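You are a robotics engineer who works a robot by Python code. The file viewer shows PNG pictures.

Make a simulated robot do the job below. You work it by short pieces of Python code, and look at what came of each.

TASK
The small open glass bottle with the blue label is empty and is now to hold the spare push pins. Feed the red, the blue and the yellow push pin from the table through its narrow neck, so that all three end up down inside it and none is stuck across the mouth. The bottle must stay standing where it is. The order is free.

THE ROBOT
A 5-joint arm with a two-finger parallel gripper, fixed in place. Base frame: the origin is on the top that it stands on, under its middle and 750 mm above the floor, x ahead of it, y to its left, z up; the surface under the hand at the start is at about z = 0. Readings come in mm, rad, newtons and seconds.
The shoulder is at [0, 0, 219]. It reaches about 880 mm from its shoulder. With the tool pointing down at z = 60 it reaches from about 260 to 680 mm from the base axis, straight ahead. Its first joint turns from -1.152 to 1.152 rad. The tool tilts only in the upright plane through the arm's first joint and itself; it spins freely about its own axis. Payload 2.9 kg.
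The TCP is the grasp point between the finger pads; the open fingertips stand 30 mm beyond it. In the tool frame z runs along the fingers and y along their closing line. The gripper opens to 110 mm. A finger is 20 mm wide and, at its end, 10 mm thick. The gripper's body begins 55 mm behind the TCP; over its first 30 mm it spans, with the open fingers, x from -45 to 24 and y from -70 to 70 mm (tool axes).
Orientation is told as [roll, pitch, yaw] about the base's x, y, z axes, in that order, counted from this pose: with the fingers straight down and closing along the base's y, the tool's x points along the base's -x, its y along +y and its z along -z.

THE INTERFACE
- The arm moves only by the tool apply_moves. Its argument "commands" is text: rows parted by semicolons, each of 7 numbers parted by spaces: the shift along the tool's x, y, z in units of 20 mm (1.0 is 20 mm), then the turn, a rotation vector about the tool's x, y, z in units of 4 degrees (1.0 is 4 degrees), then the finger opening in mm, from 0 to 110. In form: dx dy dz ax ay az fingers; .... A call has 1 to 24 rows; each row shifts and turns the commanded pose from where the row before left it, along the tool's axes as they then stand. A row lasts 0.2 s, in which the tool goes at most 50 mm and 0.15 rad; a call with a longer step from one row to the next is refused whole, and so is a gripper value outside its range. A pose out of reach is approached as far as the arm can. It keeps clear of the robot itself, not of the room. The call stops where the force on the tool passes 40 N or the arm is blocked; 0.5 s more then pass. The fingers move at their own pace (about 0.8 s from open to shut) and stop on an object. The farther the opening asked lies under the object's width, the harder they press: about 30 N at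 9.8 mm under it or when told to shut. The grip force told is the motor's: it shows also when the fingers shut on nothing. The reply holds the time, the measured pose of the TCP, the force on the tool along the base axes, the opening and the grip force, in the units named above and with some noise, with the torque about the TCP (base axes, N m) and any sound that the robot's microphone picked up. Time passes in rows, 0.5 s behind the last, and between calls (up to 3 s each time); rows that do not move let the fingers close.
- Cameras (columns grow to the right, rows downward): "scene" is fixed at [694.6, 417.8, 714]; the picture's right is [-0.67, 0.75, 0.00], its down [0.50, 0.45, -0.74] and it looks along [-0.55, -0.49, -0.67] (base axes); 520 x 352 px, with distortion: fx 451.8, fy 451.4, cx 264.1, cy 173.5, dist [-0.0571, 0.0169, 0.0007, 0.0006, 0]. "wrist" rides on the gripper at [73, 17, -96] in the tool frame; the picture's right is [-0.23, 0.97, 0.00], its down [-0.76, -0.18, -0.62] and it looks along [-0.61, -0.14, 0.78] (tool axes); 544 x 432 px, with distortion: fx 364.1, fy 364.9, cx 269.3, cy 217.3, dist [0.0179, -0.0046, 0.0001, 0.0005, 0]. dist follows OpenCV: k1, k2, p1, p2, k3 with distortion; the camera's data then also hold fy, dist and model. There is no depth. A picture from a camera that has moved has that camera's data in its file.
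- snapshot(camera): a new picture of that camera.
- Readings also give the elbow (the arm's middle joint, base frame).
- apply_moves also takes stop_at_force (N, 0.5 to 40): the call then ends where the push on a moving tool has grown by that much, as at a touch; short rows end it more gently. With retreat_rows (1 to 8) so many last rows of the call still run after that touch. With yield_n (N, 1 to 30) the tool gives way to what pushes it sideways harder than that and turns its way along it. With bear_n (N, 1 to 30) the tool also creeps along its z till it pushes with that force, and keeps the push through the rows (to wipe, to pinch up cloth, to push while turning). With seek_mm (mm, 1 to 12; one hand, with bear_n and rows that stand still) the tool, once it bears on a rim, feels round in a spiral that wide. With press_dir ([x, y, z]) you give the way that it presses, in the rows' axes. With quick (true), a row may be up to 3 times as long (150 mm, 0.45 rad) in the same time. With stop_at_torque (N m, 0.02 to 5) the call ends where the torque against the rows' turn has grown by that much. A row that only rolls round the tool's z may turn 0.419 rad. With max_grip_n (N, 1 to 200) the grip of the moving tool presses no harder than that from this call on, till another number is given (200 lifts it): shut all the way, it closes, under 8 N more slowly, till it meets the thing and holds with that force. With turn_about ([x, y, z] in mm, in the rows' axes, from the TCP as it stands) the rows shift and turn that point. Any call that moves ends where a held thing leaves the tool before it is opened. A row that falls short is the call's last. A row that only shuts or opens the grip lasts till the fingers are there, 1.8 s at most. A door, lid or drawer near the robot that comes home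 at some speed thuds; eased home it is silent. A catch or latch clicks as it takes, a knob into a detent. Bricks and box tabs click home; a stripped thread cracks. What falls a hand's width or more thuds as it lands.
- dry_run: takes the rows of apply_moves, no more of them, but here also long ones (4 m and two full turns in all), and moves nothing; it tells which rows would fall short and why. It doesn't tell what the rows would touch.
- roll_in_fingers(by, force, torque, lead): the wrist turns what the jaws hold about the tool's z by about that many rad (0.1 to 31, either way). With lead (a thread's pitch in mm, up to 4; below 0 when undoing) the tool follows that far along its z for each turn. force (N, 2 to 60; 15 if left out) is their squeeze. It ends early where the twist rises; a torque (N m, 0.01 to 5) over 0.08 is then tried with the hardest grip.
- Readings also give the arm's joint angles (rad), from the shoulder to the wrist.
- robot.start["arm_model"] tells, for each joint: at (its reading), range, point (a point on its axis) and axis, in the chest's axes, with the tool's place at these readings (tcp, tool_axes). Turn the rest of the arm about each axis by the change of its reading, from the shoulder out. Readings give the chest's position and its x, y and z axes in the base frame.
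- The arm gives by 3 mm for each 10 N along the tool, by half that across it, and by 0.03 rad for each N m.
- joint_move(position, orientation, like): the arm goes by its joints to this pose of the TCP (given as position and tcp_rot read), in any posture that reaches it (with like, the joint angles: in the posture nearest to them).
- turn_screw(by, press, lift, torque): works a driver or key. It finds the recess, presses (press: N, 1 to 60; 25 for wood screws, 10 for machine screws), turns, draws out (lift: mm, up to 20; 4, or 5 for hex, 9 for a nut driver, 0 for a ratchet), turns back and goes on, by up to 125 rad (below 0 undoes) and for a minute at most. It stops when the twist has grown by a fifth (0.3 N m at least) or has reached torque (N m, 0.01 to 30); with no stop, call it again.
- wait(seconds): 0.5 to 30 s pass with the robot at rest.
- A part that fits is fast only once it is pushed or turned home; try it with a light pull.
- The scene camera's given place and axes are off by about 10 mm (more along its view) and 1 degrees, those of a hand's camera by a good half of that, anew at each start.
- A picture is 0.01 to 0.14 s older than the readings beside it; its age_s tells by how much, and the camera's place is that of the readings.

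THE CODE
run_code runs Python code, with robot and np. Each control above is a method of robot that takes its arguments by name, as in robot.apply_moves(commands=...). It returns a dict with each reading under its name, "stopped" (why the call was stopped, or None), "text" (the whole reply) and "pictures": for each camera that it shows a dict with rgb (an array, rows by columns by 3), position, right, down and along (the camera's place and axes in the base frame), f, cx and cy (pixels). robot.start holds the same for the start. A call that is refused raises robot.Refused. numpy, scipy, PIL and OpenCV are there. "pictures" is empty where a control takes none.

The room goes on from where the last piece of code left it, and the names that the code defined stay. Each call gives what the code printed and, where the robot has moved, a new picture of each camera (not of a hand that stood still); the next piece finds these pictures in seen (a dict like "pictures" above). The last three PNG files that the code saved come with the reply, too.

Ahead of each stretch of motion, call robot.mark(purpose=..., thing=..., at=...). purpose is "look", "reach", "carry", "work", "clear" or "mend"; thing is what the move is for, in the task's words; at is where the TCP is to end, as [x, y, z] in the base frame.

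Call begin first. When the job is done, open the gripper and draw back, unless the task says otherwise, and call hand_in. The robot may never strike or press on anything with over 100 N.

Request:
begin()

```text
The code runs in /workdir/runs/start0.
clock: 0.0
position: [437.7, -170.7, 296.5]
tcp_rot: [0.001, 0.0, -0.001]
force: [0.9, 0.6, -0.4]
ft_torque: [0.0, -0.01, 0.01]
grip_width: 110.1
grasp_force: 0.1
joint angles: [0.368, 0.307, 0.0, 1.457, 0.0, 1.377, -0.368]
elbow: [122.4, -48.4, 537.4]
chest position: [-0.2, -0.8, 219.1]
chest axes: [[1.0, 0.0, 0.0], [0.0, 1.0, 0.0], [0.0, 0.0, 1.0]]
at 0 s; pictures: scene, wrist
```

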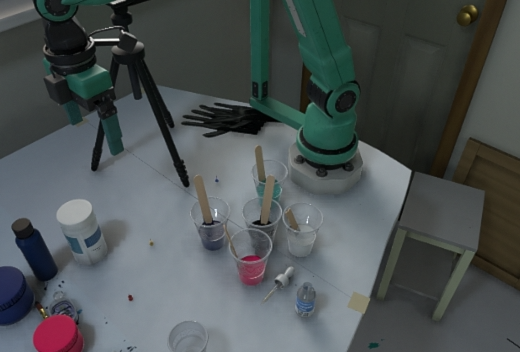

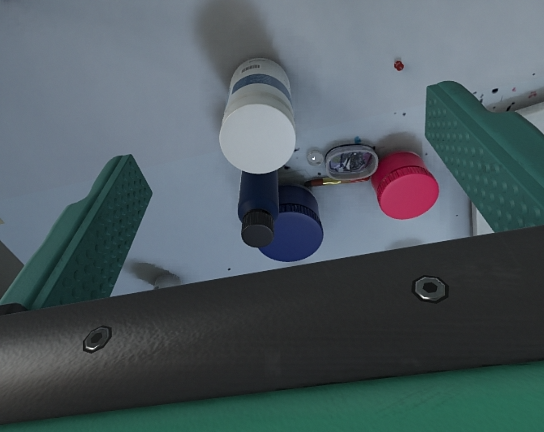

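```python
from PIL import Image
import cv2
print(robot.start.keys())
print(robot.start['arm_model'])
for k,v in robot.start['pictures'].items():
    print(k,{a:b for a,b in v.items() if a!='rgb'})
def big(rgb,name,s=3,box=None):
    im=Image.fromarray(rgb.astype(np.uint8))
    if box: im=im.crop(box)
    im.resize((int(im.width*s),int(im.height*s)),Image.BICUBIC).save(name)
big(robot.start['pictures']['scene']['rgb'],'a.png',3)
big(robot.start['pictures']['wrist']['rgb'],'b.png',3)
```

```text
dict_keys(['stopped', 'text', 'clock', 'position', 'tcp_rot', 'force', 'ft_torque', 'grip_width', 'grasp_force', 'joint angles', 'elbow', 'chest position', 'chest axes', 'pictures', 'arm_model'])
{'at': [0.36879, 0.30718, 0.0, 1.45735, 0.0, 1.37689, -0.36879], 'range': [[-1.11701, 1.11701], [-1.46608, 2.05949], [0.0, 0.0], [0.03491, 2.56563], [0.0, 0.0], [-1.8675, 2.16421], [-3.00197, 3.00197]], 'point': [[0.0, 0.0, -119.0], [0.0, 0.0, 0.0], [28.8, -11.1, 97.2], [121.8, -47.1, 315.3], [226.6, -87.6, 322.9], [438.2, -169.4, 278.3], [438.2, -169.4, 212.3]], 'axis': [[0.0, 0.0, -1.0], [0.3606, 0.9327, 0.0], [0.0, 0.0, 0.0], [0.3606, 0.9327, 0.0], [0.0, 0.0, 0.0], [0.3606, 0.9327, 0.0], [0.0001, 0.0, -1.0]], 'slides': [False, False, False, False, False, False, False], 'tcp': [438.2, -169.4, 77.3], 'tool_axes': [[-1.0, 0.0, -0.0001], [0.0, 1.0, 0.0], [0.0001, 0.0, -1.0]]}
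scene {'position': array([694.6, 417.8, 714. ]), 'right': array([-0.666 ,  0.7459,  0.    ]), 'down': array([ 0.4997,  0.4462, -0.7424]), 'along': array([-0.5538, -0.4945, -0.6699]), 'f': 451.8, 'cx': 264.1, 'cy': 173.5, 'fy': 451.4, 'dist': array([-0.0571,  0.0169,  0.0007,  0.0006,  0.    ]), 'model': 'radial', 'age_s': 0.068}
wrist {'position': array([ 365.2, -153.4,  392.3]), 'right': array([ 2.286e-01,  9.735e-01, -5.000e-04]), 'down': array([ 0.7625, -0.1788,  0.6217]), 'along': array([ 0.6052, -0.1425, -0.7833]), 'f': 364.1, 'cx': 269.3, 'cy': 217.3, 'fy': 364.9, 'dist': array([ 0.0179, -0.0046,  0.0001,  0.0005,  0.    ]), 'model': 'radial', 'age_s': 0.031}
at 0 s; pictures: a.png, b.png
```

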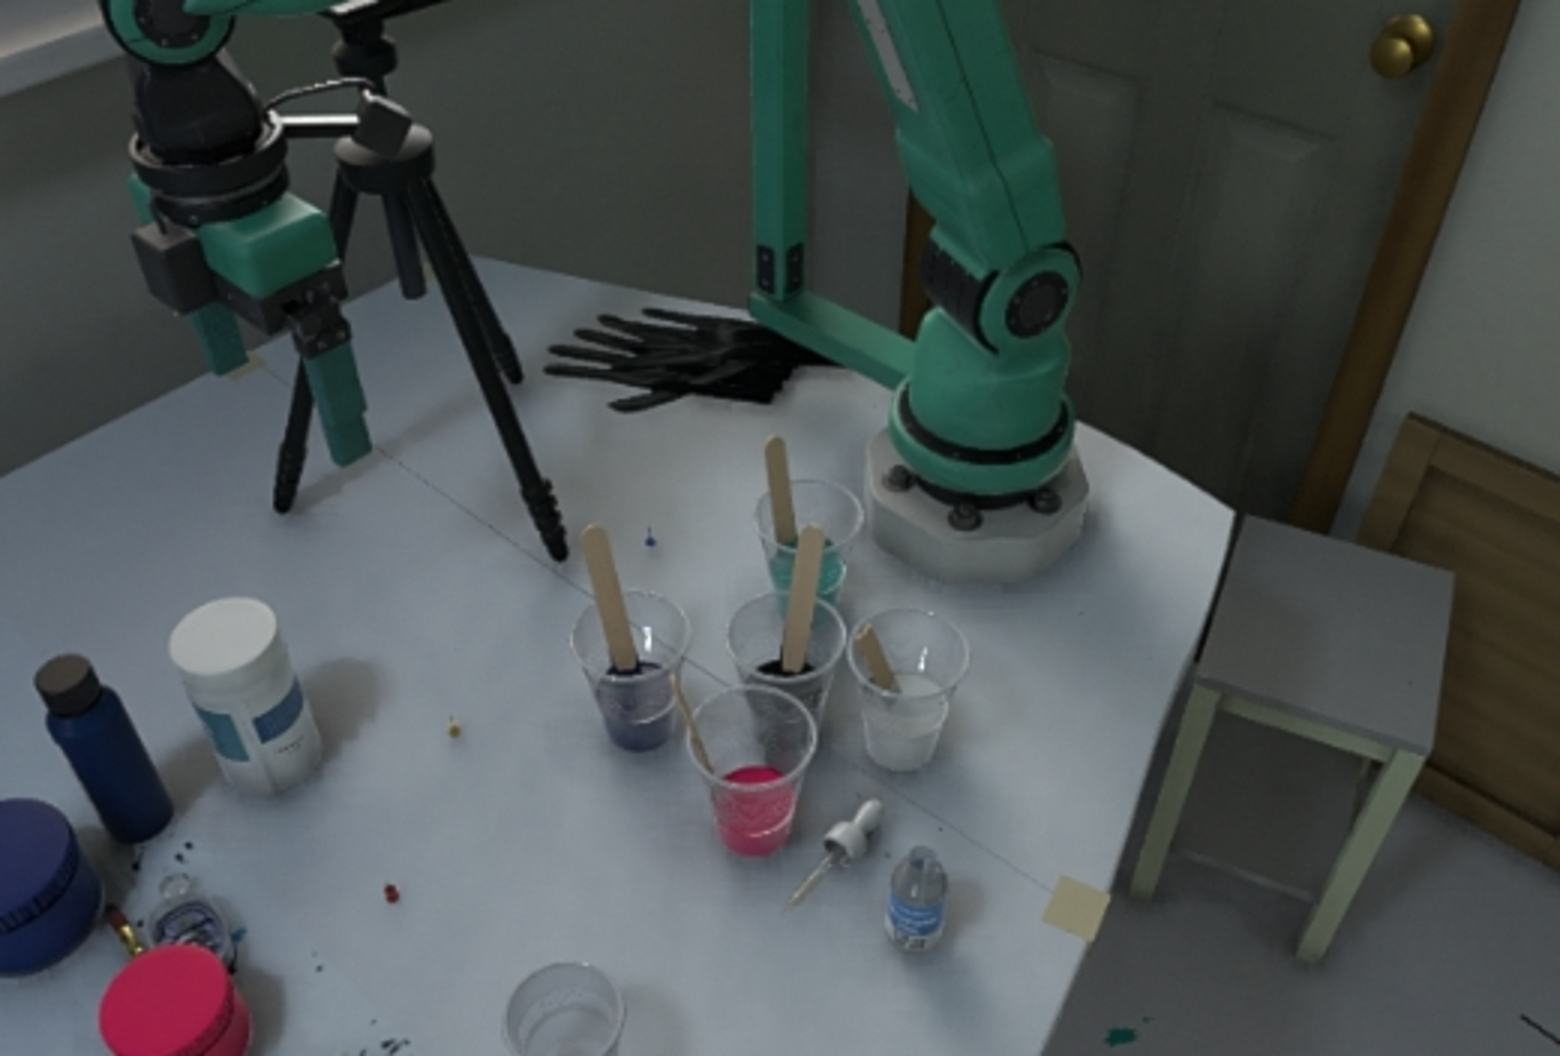

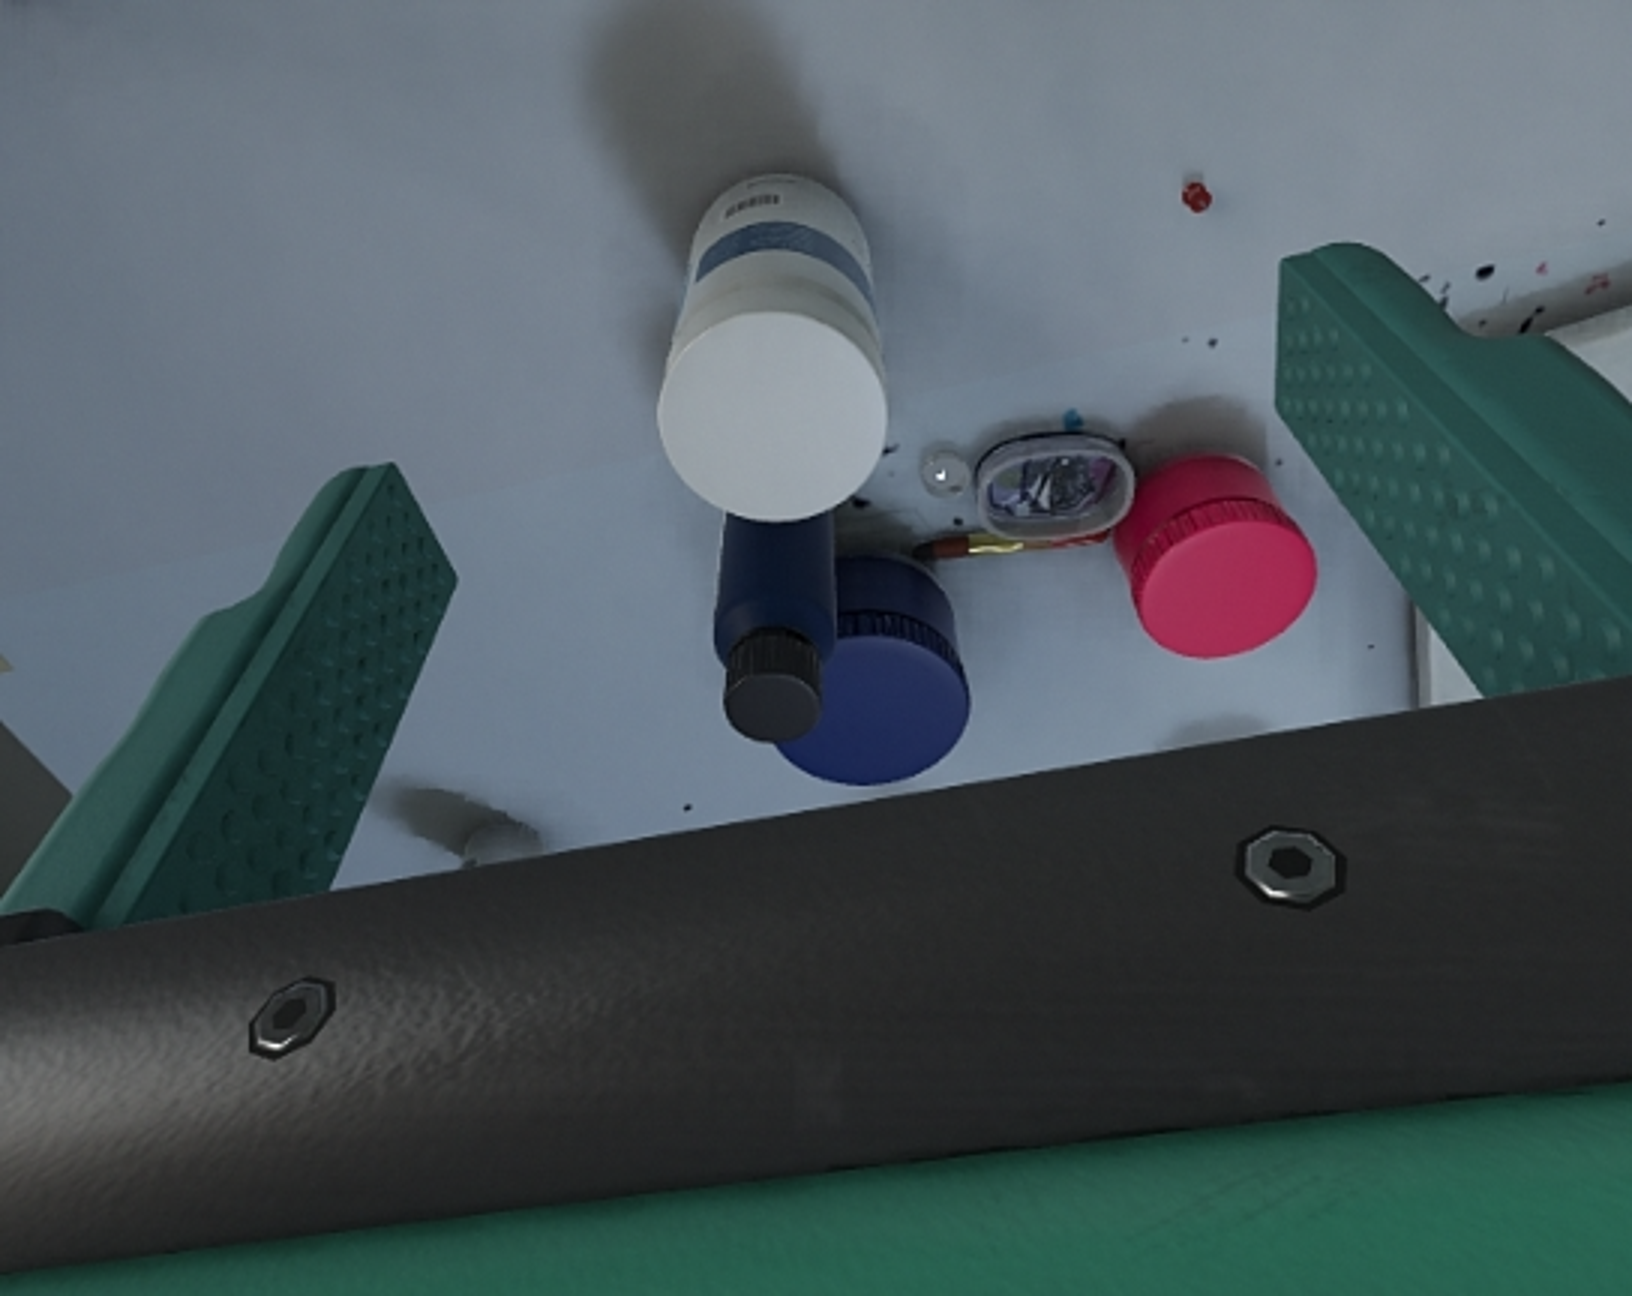

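```python
from scipy.spatial.transform import Rotation as Rot
def K(c): return np.array([[c['f'],0,c['cx']],[0,c['fy'],c['cy']],[0,0,1]])
def Rc(c): return np.stack([c['right'],c['down'],c['along']],1)
def ray(c,u,v):
    p=cv2.undistortPoints(np.array([[[u,v]]],float),K(c),np.array(c['dist']))[0,0]
    d=Rc(c)@np.array([p[0],p[1],1]); return np.array(c['position'],float),d/np.linalg.norm(d)
def onz(c,u,v,z=0):
    o,d=ray(c,u,v); return o+d*(z-o[2])/d[2]
def proj(c,P):
    P=np.atleast_2d(np.array(P,float)); q=(P-c['position'])@Rc(c)
    return cv2.projectPoints(q,np.zeros(3),np.zeros(3),K(c),np.array(c['dist']))[0][:,0]
def tri(rs):
    A=np.zeros((3,3));b=np.zeros(3)
    for o,d in rs:
        M=np.eye(3)-np.outer(d,d);A+=M;b+=M@o
    p=np.linalg.solve(A,b); return p,[np.linalg.norm(np.cross(p-o,d)) for o,d in rs]
def avg(cam,n=8):
    ps=[robot.snapshot(camera=cam)['pictures'][cam] for i in range(n)]
    c=dict(ps[-1]); c['rgb']=np.mean([p['rgb'].astype(float) for p in ps],0)
    for k in ['position','right','down','along']: c[k]=np.mean([p[k] for p in ps],0)
    return c
def crops(c,centers,name,h=20,s=12):
    ims=[]
    im=Image.fromarray(np.clip(c['rgb'],0,255).astype(np.uint8))
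    for (u,v) in centers:
        u=int(round(u));v=int(round(v))
        ims.append(np.array(im.crop((u-h,v-h,u+h,v+h)).resize((2*h*s,2*h*s),Image.BICUBIC)))
        print('crop origin',u-h,v-h,'scale',s)
    Image.fromarray(np.hstack(ims)).save(name)
r=robot.snapshot(camera='scene'); print(r['text'])
S0=avg('scene');W0=avg('wrist')
crops(S0,[(130,297),(151,243),(217,179),(305,300)],'a.png',h=22,s=10)
crops(W0,[(398,65)],'b.png',h=20,s=16)
for n,(u,v) in dict(red=(130,298),yel=(151,243),blue=(216.5,180),bot=(304.5,309),c1=(213,243),c2=(251,277),c3=(300,248),c4=(260,240),c5=(269,205),white=(90,250),leg=(186,185),cup=(195,370)).items():
    print(n,onz(S0,u,v).round(1))
print(onz(W0,398.5,65,3))
```

```text
taken
crop origin 108 275 scale 10
crop origin 129 221 scale 10
crop origin 195 157 scale 10
crop origin 283 278 scale 10
crop origin 378 45 scale 16
red [519.3 -66.    0. ]
yel [ 413.5 -140.1    0. ]
blue [ 194.8 -176.7    0. ]
bot [324.8 183.8   0. ]
c1 [329.4 -46.6   0. ]
c2 [338.2  66.4   0. ]
c3 [222.4  92.2  -0. ]
c4 [260.3  18.8  -0. ]
c5 [174.1 -32.6   0. ]
white [ 507.3 -217.1    0. ]
leg [ 253.4 -216.9    0. ]
cup [529.3 121.5   0. ]
[503.1972933  -50.52212027   3.        ]
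at 0 s; pictures: a.png, b.png
```

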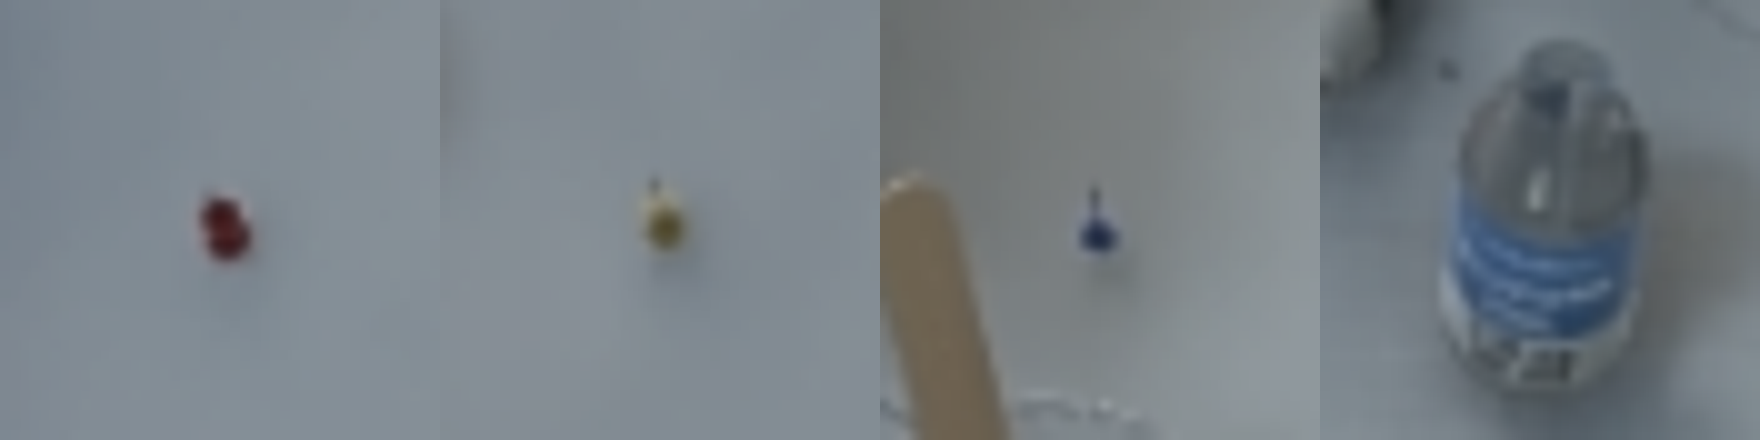

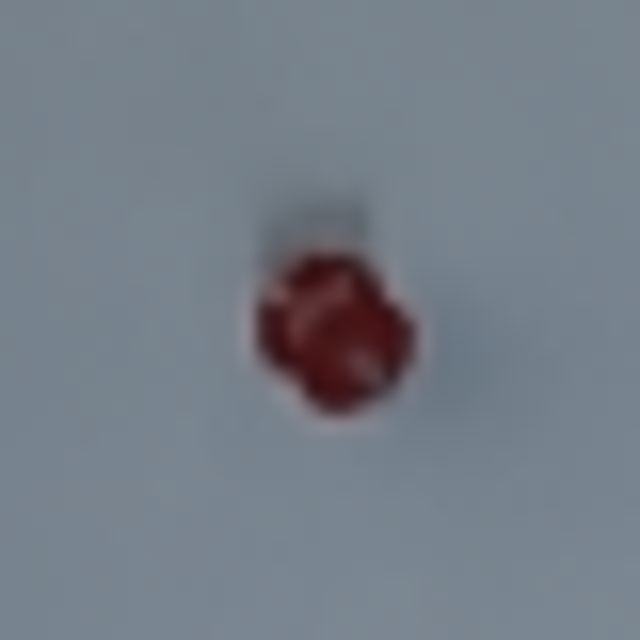

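```python
R0=np.diag([-1.,1,-1])
def Rtool(rpy): return Rot.from_euler('xyz',rpy).as_matrix()@R0
p=np.array(robot.start['position']);Rt=Rtool(robot.start['tcp_rot'])
print('cam in tool',Rt.T@(W0['position']-p), Rt.T@Rc(W0))
for q in [(10,-55,30),(-10,-55,30),(10,55,30),(-10,55,30),(0,0,30)]:
    print(q,proj(W0,p+Rt@np.array(q)).round(1))
crops(W0,[(138,172),(432,108)],'a.png',h=36,s=10)
for n,a,b in [('red',(130.1,297.5),(398.4,65.3)),('whitecap',(74.3,211.5),(257,138)),('bluecap',(20.8,224.3),(257,235)),('pinkcap',(54,332),(409,196.5)),('dot',(106,322),(404,114))]:
    print(n,tri([ray(S0,*a),ray(W0,*b)]))
big(S0['rgb'],'b.png',6,(160,130,380,352))
```

```text
cam in tool [ 72.51726375  17.32328273 -95.78272461] [[-0.22762639 -0.76267842 -0.6053422 ]
 [ 0.97372713 -0.17741562 -0.14267796]
 [ 0.00147373 -0.62187773  0.78315771]]
(10, -55, 30) [[130.  173.1]]
(-10, -55, 30) [[151.1 211.7]]
(10, 55, 30) [[412.  113.2]]
(-10, 55, 30) [[411.4 161.1]]
(0, 0, 30) [[268.9 167.3]]
crop origin 102 136 scale 10
crop origin 396 72 scale 10
red (array([511.7002953 , -56.36145526,   5.58806894]), [np.float64(10.302316701370412), np.float64(10.302316701370454)])
whitecap (array([ 503.12249505, -200.79291166,  117.91529272]), [np.float64(10.03889382339144), np.float64(10.03889382339148)])
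bluecap (array([ 589.89916937, -222.680331  ,  136.58019515]), [np.float64(9.017600797131314), np.float64(9.017600797131387)])
pinkcap (array([645.04343773, -59.1605269 ,  53.24562679]), [np.float64(10.815841248099119), np.float64(10.815841248099293)])
dot (array([ 5.68839745e+02, -4.96116231e+01,  2.90256729e-01]), [np.float64(10.594460942493189), np.float64(10.594460942493187)])
at 0 s; pictures: a.png, b.png
```

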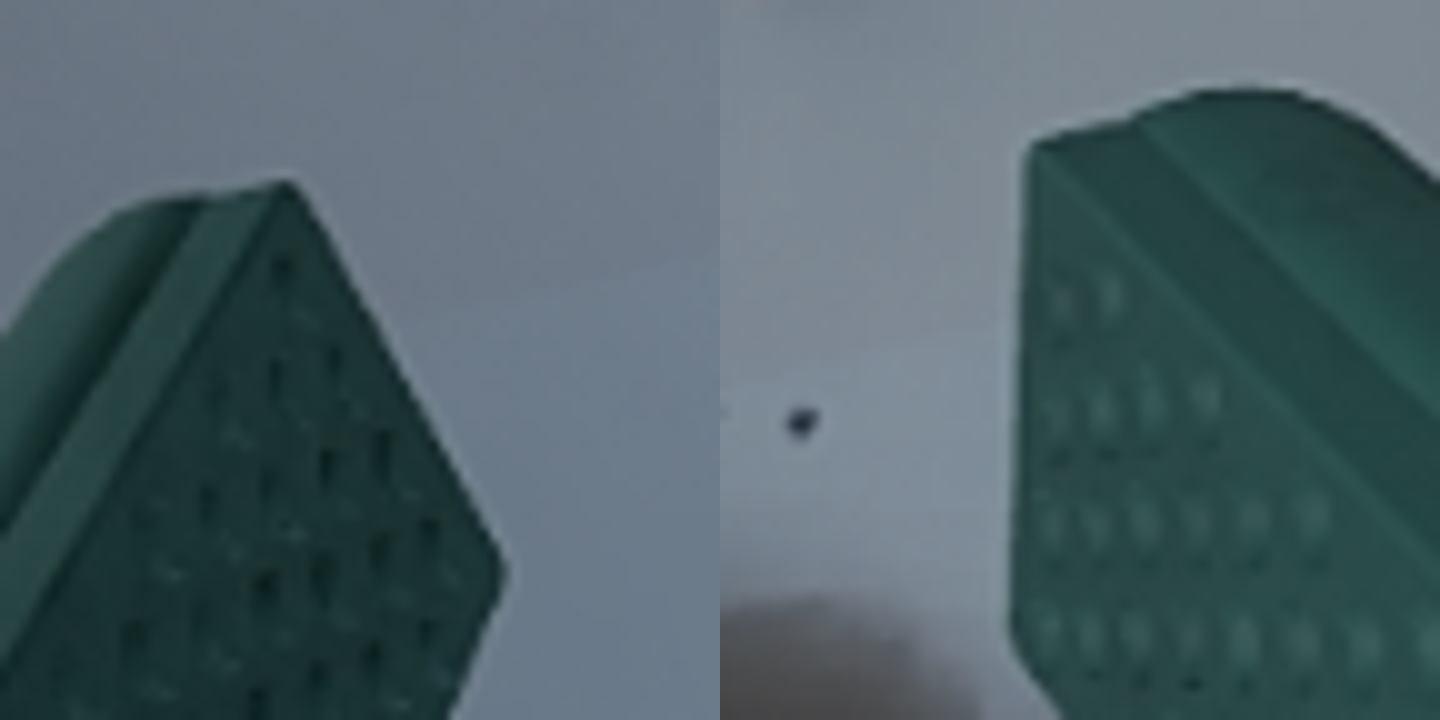

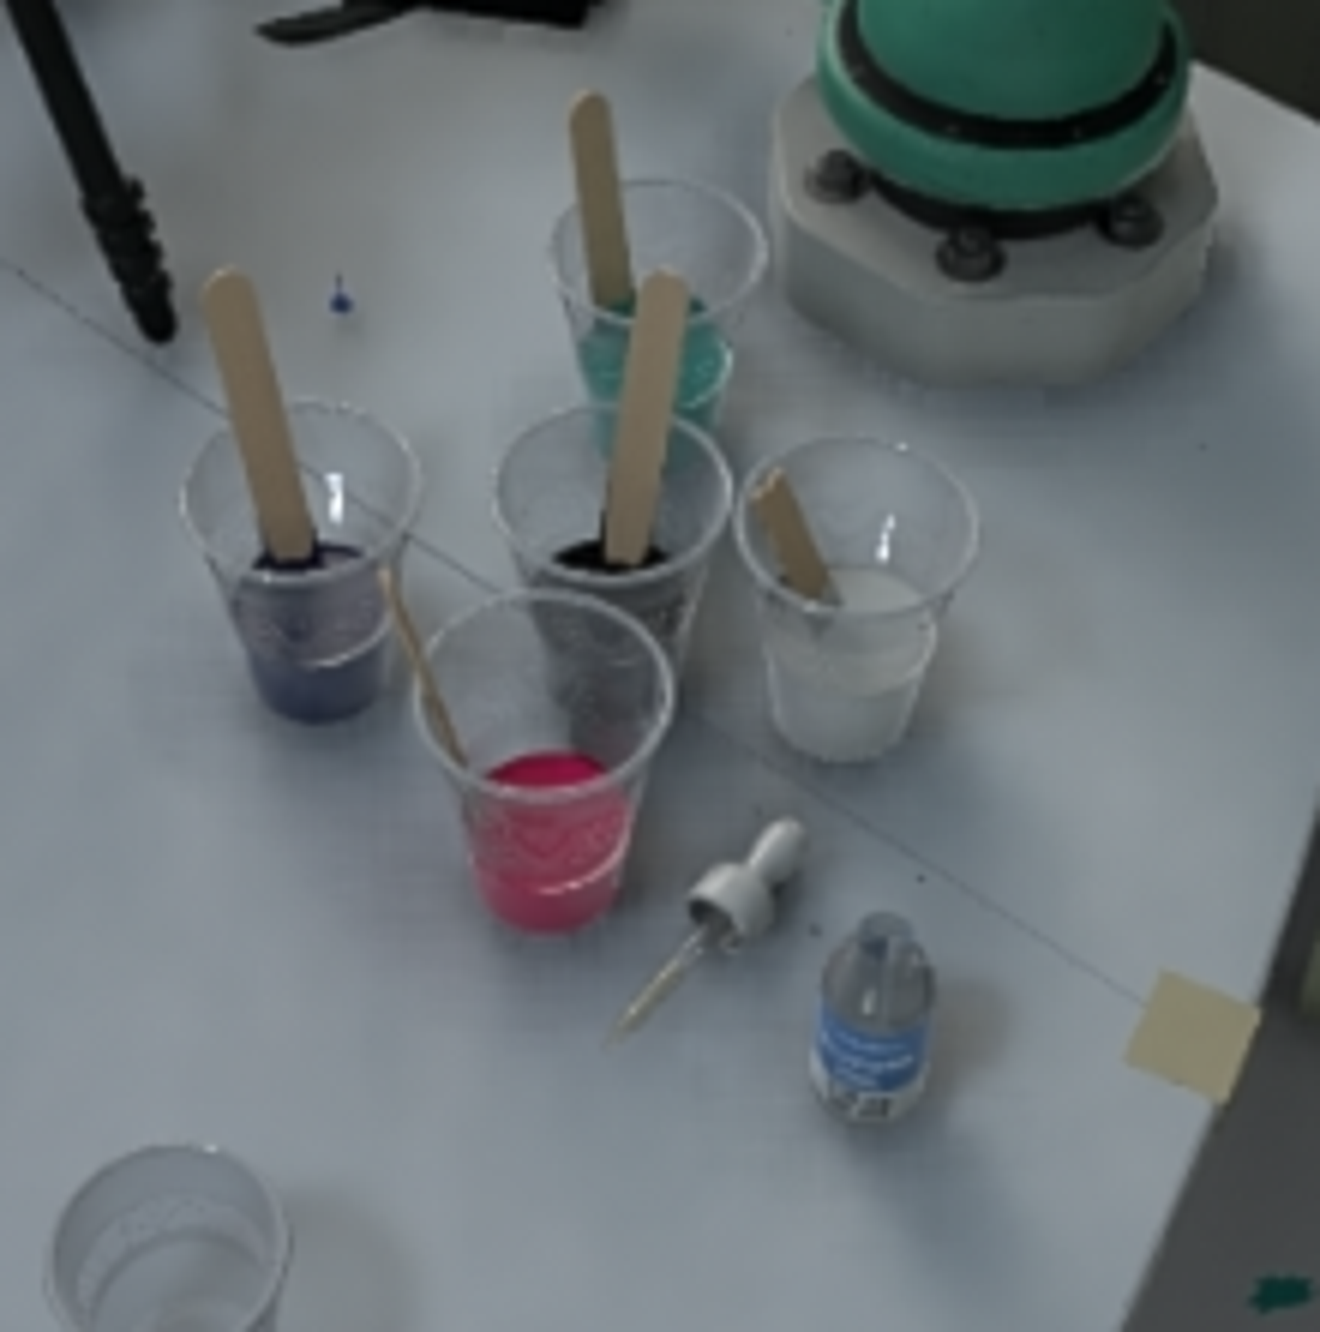

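```python
cmd=dict(p=np.array([438.2,-170.,296.4]),R=R0.copy(),g=110.)
LOG=[]
def still(n=6):
    ws=[robot.snapshot(camera='wrist') for i in range(n)]
    ps=[w['pictures']['wrist'] for w in ws]
    c=dict(ps[-1]); c['rgb']=np.mean([p['rgb'].astype(float) for p in ps],0)
    for k in ['position','right','down','along']: c[k]=np.mean([p[k] for p in ps],0)
    return c,ws
def Ryaw(y,tilt=0,az=0):
    # tilt>0: fingers point outward (away from base) in the plane of azimuth az
    ax=np.array([np.sin(az),-np.cos(az),0])
    return Rot.from_rotvec(ax*tilt).as_matrix()@Rot.from_euler('z',y).as_matrix()@R0
def rows_from(poses):
    p=cmd['p'].copy();R=cmd['R'].copy();out=[]
    for (q,Q,g) in poses:
        d=R.T@(q-p)/20; a=np.degrees(Rot.from_matrix(R.T@Q).as_rotvec())/4
        out.append(' '.join('%.5f'%x for x in [*d,*a])+' %.2f'%g); p=q;R=Q
    return '; '.join(out)
from scipy.interpolate import splprep,splev
from scipy.special import comb
def path(pts,R=None,g=None,n=None,v=32):
    P=np.array([cmd['p']]+[np.array(x,float) for x in pts]); k=len(P)-1
    t=np.linspace(0,1,400); B=sum(comb(k,i)*(t**i*(1-t)**(k-i))[:,None]*P[i] for i in range(k+1))
    s=np.r_[0,np.cumsum(np.linalg.norm(np.diff(B,axis=0),axis=1))]
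    R=cmd['R'] if R is None else R; g=cmd['g'] if g is None else g
    rv=Rot.from_matrix(R@cmd['R'].T).as_rotvec()
    if n is None: n=int(min(24,max(3,np.ceil(s[-1]*1.5/v),np.ceil(np.linalg.norm(rv)*1.5/0.14))))
    out=[]
    for i in range(1,n+1):
        u=i/n;e=3*u*u-2*u**3
        q=np.array([np.interp(e*s[-1],s,B[:,j]) for j in range(3)]) if s[-1]>1e-6 else P[-1]
        out.append((q,Rot.from_rotvec(rv*e).as_matrix()@cmd['R'],g))
    return out
def run(poses,**kw):
    r=robot.apply_moves(commands=rows_from(poses),**kw)
    cmd['p'],cmd['R'],cmd['g']=poses[-1][0].copy(),poses[-1][1].copy(),poses[-1][2]
    print(r['text']); print('stopped',r['stopped'],'cmd',cmd['p'].round(1))
    if r['stopped']:
        cmd['p']=np.array(r['position'],float)
    LOG.append(r); return r
V={}
def grab(name,r):
    w,ws=still(); V[name]=dict(w=w,s=avg('scene',6),p=np.array(r['position'],float),R=Rtool(r['tcp_rot']),g=r['grip_width'],j=r['joint angles'],cmd=cmd['p'].copy())
    return V[name]
V['0']=dict(w=W0,s=S0,p=p,R=Rt,g=110,j=robot.start['joint angles'],cmd=cmd['p'].copy())
w,ws=still(); print(ws[0].keys(),[x['pictures']['wrist']['position'] for x in ws])
robot.mark(purpose='reach',thing='red push pin',at=[507,-55,36])
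r=run(path([(480,-70,270),(500,-56,165)],g=40))
grab('1',r)
big(V['1']['w']['rgb'],'a.png',3)
```

```text
dict_keys(['stopped', 'text', 'taken', 'pictures']) [array([ 365.2, -153.4,  392.3]), array([ 365.2, -153.4,  392.3]), array([ 365.2, -153.4,  392.3]), array([ 365.2, -153.4,  392.3]), array([ 365.2, -153.4,  392.3]), array([ 365.2, -153.4,  392.3])]
clock: 2.5
position: [498.2, -54.1, 163.3]
tcp_rot: [0.001, 0.0, -0.001]
force: [-0.2, -0.7, -0.7]
ft_torque: [0.02, 0.0, 0.0]
grip_width: 39.9
grasp_force: 0.0
joint angles: [0.11, 0.504, 0.0, 1.569, 0.0, 1.068, -0.11]
elbow: [188.1, -22.8, 501.4]
joints allow a turn about the tool's z of: [2.967, -2.793]
chest position: [-0.2, -0.8, 219.1]
chest axes: [[1.0, 0.0, 0.0], [0.0, 1.0, 0.0], [0.0, 0.0, 1.0]]
stopped None cmd [500. -56. 165.]
at 2 s; pictures: scene, wrist, a.png
```

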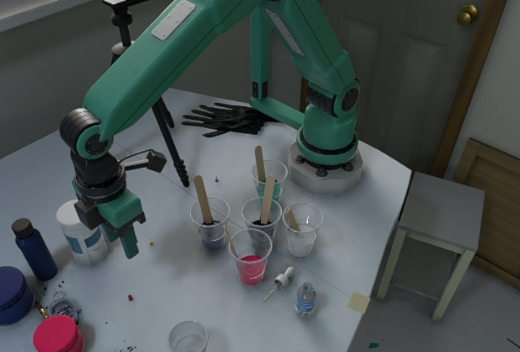

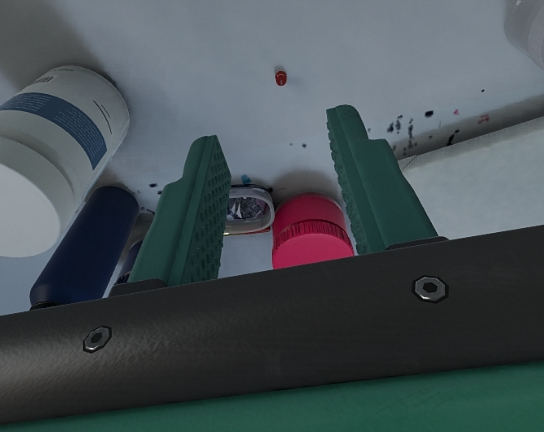

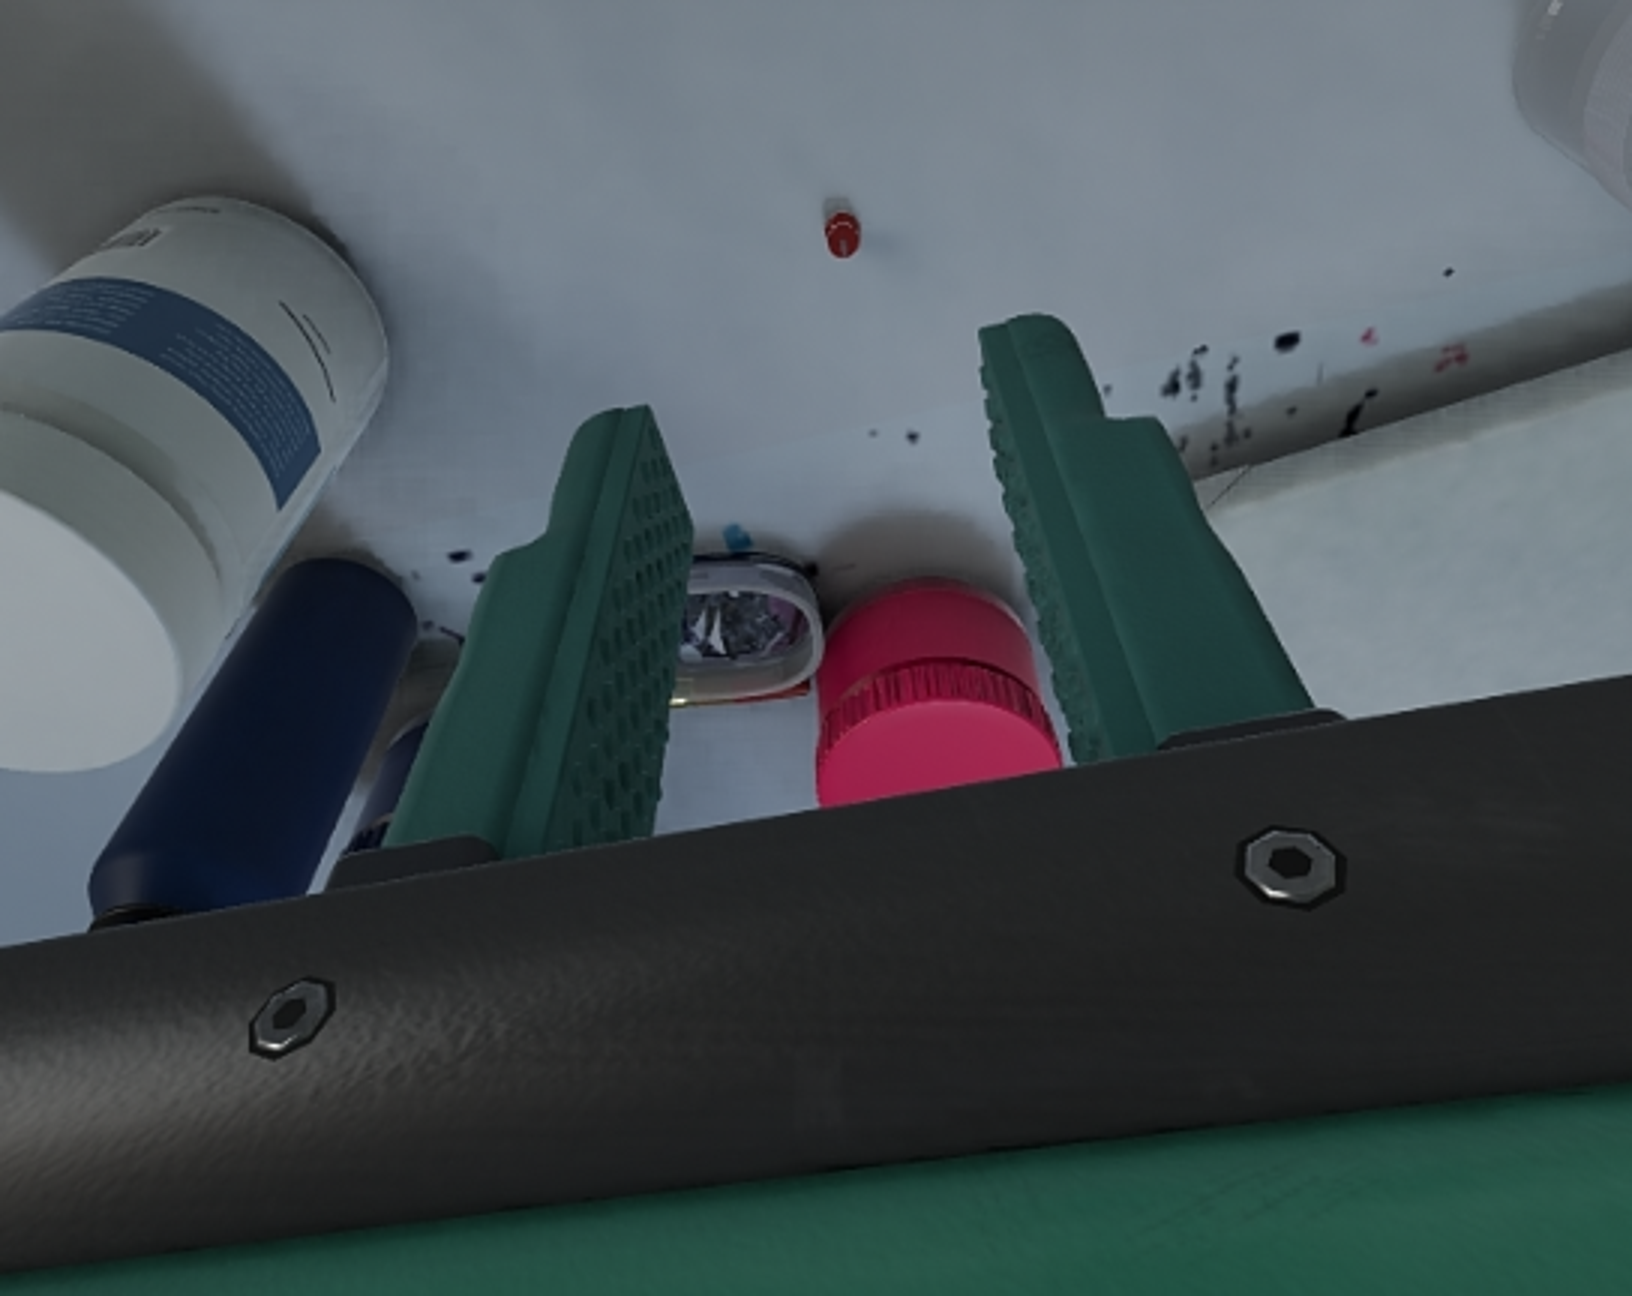

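```python
def blob(c,u,v,h=4,mode='dark'):
    im=c['rgb'].astype(float)
    for it in range(3):
        u0=int(round(u));v0=int(round(v))
        pa=im[v0-h:v0+h+1,u0-h:u0+h+1]
        bg=np.median(np.vstack([pa[0],pa[-1],pa[:,0],pa[:,-1]]),0)
        d=np.linalg.norm(pa-bg,axis=2) if mode!='dark' else np.clip((bg-pa).sum(2),0,None)
        d=np.clip(d-0.3*d.max(),0,None)
        yy,xx=np.mgrid[-h:h+1,-h:h+1]
        u=u0+(d*xx).sum()/d.sum(); v=v0+(d*yy).sum()/d.sum()
    return (round(float(u),2),round(float(v),2))
f3=lambda x,y:((x+.5)/3-.5,(y+.5)/3-.5)
OBS=[] # (view, cam, name, uv)
for n,a,b,h in [('d1',(1213,343),(912,437),3),('d2',(1186,340),(873,433),2),('d3',(1485,271),(1287,341),6),('d4',(1601,222),(1448,272),3),('d5',(1072,418),None,4),('d6',(1542,268),(1369,336),4),('d7',(891,449),(459,555),4)]:
    if b is None: continue
    for vn,x in [('0',a),('1',b)]:
        uv=blob(V[vn]['w'],*f3(*x),h=h,mode='dark' if n!='d6' else 'c'); OBS.append((vn,'w',n,uv)); print(vn,n,uv,onz(V[vn]['w'],*uv).round(1))
crops(V['1']['w'],[(280,78),(216,152),(335,125)],'a.png',h=28,s=10)
crops(V['1']['s'],[(122,245),(106,322),(55,285)],'b.png',h=24,s=12)
crops(V['0']['s'],[(77,118),(116,146),(130,335)],'c.png',h=24,s=12)
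print(V['1']['R'].T@(V['1']['w']['position']-V['1']['p']))
```

```text
0 d1 (403.77, 113.78) [559.  -44.6   0. ]
1 d1 (303.73, 145.2) [561.6 -42.3   0. ]
0 d2 (394.6, 112.85) [555.5 -54.5   0. ]
1 d2 (290.59, 143.99) [558.2 -52.1   0. ]
0 d3 (494.56, 90.2) [554.6  49.5   0. ]
1 d3 (428.6, 113.29) [556.9  51.3   0. ]
0 d4 (533.35, 73.79) [545.9  85.8   0. ]
1 d4 (482.45, 90.37) [548.2  87.3   0. ]
0 d6 (513.32, 89.11) [558.   68.6   0. ]
1 d6 (455.42, 111.77) [560.2  70.3   0. ]
0 d7 (295.48, 149.82) [ 575.2 -170.7    0. ]
1 d7 (152.48, 184.98) [ 569.4 -173.2    0. ]
crop origin 252 50 scale 10
crop origin 188 124 scale 10
crop origin 307 97 scale 10
crop origin 98 221 scale 12
crop origin 82 298 scale 12
crop origin 31 261 scale 12
crop origin 53 94 scale 12
crop origin 92 122 scale 12
crop origin 106 311 scale 12
[ 72.91596355  16.02188403 -94.78402551]
at 2 s; pictures: a.png, b.png, c.png
```

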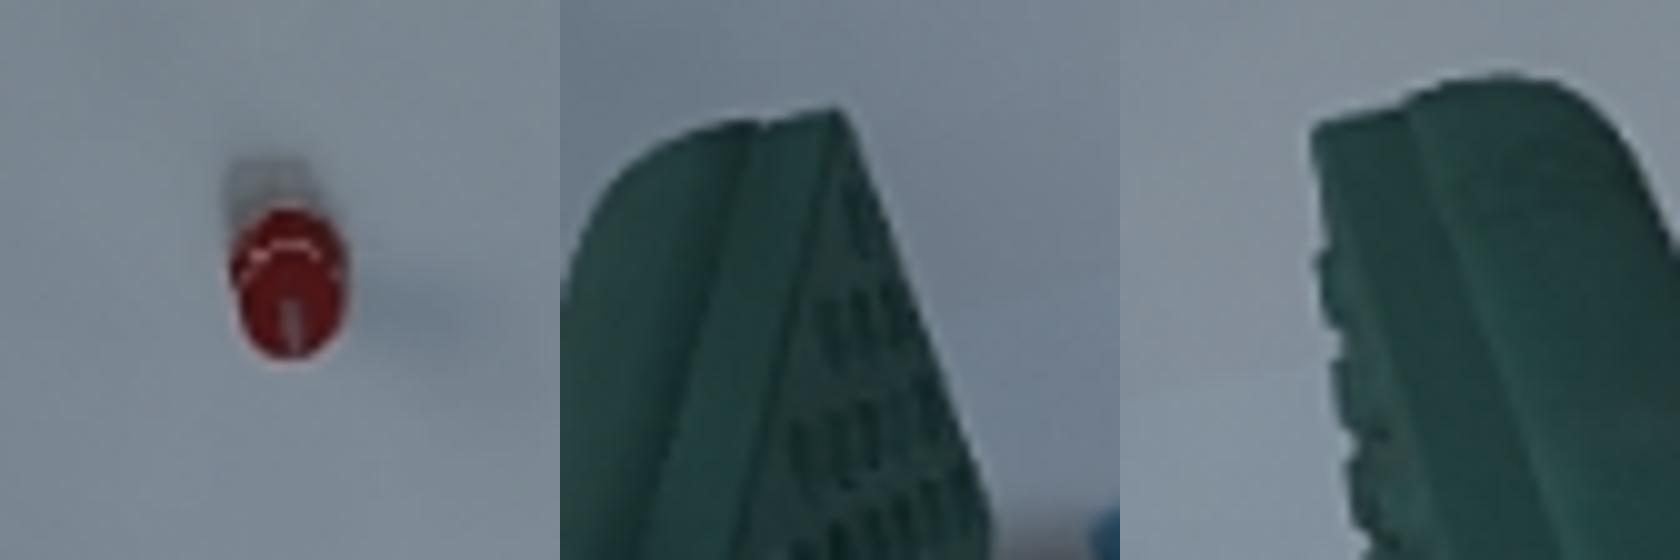

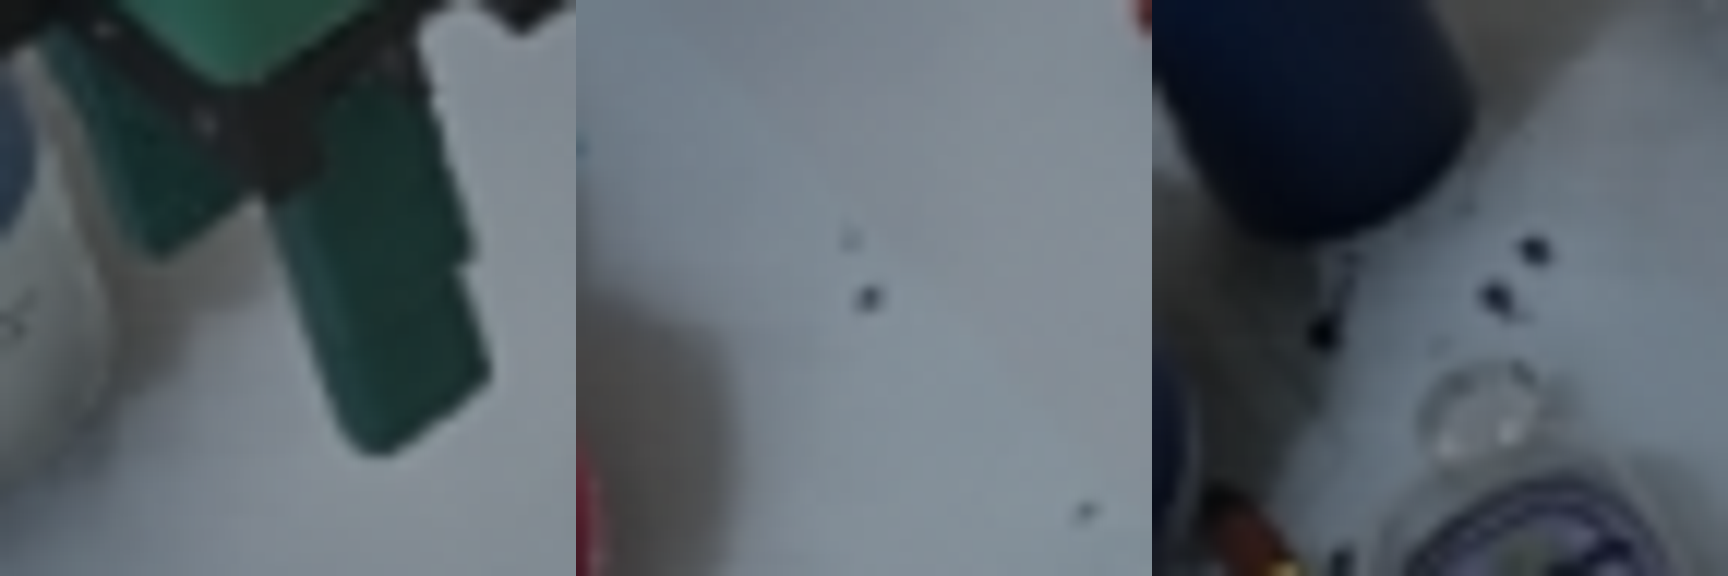

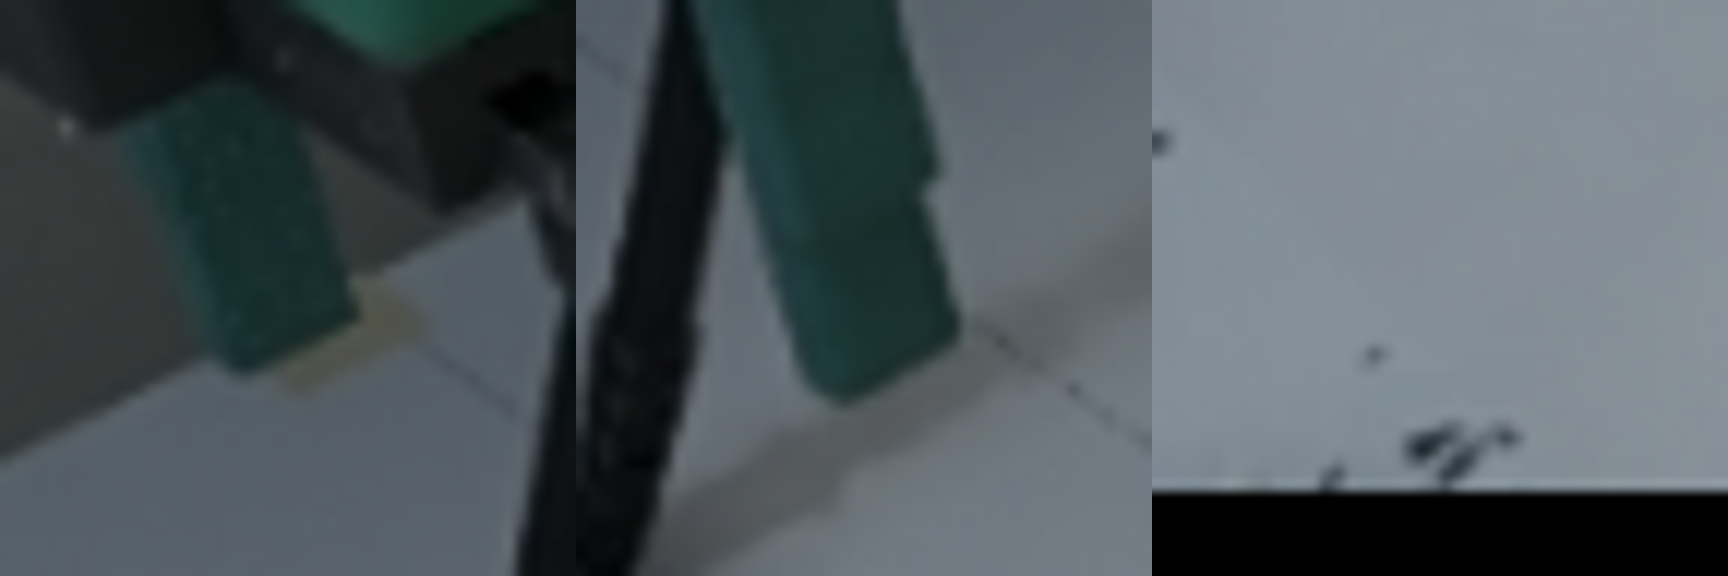

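```python
print(LOG[-1]['pictures']['wrist']['position'],V['1']['w']['position'],seen['wrist']['position'])
print(Rc(V['1']['w']),Rc(V['0']['w']))
AM=robot.start['arm_model']
def fk(j):
    T=np.eye(4)
    for i in range(7):
        ax=np.array(AM['axis'][i],float)
        if np.linalg.norm(ax)<.5: continue
        R=Rot.from_rotvec(ax/np.linalg.norm(ax)*(j[i]-AM['at'][i])).as_matrix();pt=np.array(AM['point'][i])
        M=np.eye(4);M[:3,:3]=R;M[:3,3]=pt-R@pt;T=T@M
    return T[:3,:3]@np.array(AM['tcp'])+T[:3,3]+np.array([-.2,-.8,219.1])
print(fk(V['0']['j']),fk(V['1']['j']))
```

```text
Traceback (most recent call last):
  File "code6", line 2, in <module>
    print(LOG[-1]['pictures']['wrist']['position'],V['1']['w']['position'],seen['wrist']['position'])
          ~~~~~~~~~~~~~~~~~~~^^^^^^^^^
KeyError: 'wrist'
at 2 s; pictures: none, as the robot has not moved
```

```python
print(V['1']['w']['position'],seen['wrist']['position'],robot.snapshot(camera='wrist')['pictures']['wrist']['position'])
print(Rc(V['1']['w']),Rc(V['0']['w']))
AM=robot.start['arm_model']
def fk(j):
    T=np.eye(4)
    for i in range(7):
        ax=np.array(AM['axis'][i],float)
        if np.linalg.norm(ax)<.5: continue
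        R=Rot.from_rotvec(ax/np.linalg.norm(ax)*(j[i]-AM['at'][i])).as_matrix();pt=np.array(AM['point'][i])
        M=np.eye(4);M[:3,:3]=R;M[:3,3]=pt-R@pt;T=T@M
    return T[:3,:3]@np.array(AM['tcp'])+T[:3,3]+np.array([-.2,-.8,219.1])
print(fk(V['0']['j']),fk(V['1']['j']))
print(robot.dry_run(commands='0 0 0 0 0 0 40')['text'])
```

```text
[425.3 -38.1 258.1] [425.3 -38.1 258.1] [425.3 -38.1 258.1]
[[ 0.2259  0.7619  0.607 ]
 [ 0.9742 -0.176  -0.1416]
 [-0.001   0.6233 -0.782 ]] [[ 2.286e-01  7.625e-01  6.052e-01]
 [ 9.735e-01 -1.788e-01 -1.425e-01]
 [-5.000e-04  6.217e-01 -7.833e-01]]
[ 438.17775144 -169.87075381  296.60330745] [498.54146284 -55.92974625 163.53621681]
every row is in reach
at 2 s; pictures: scene, wrist
```

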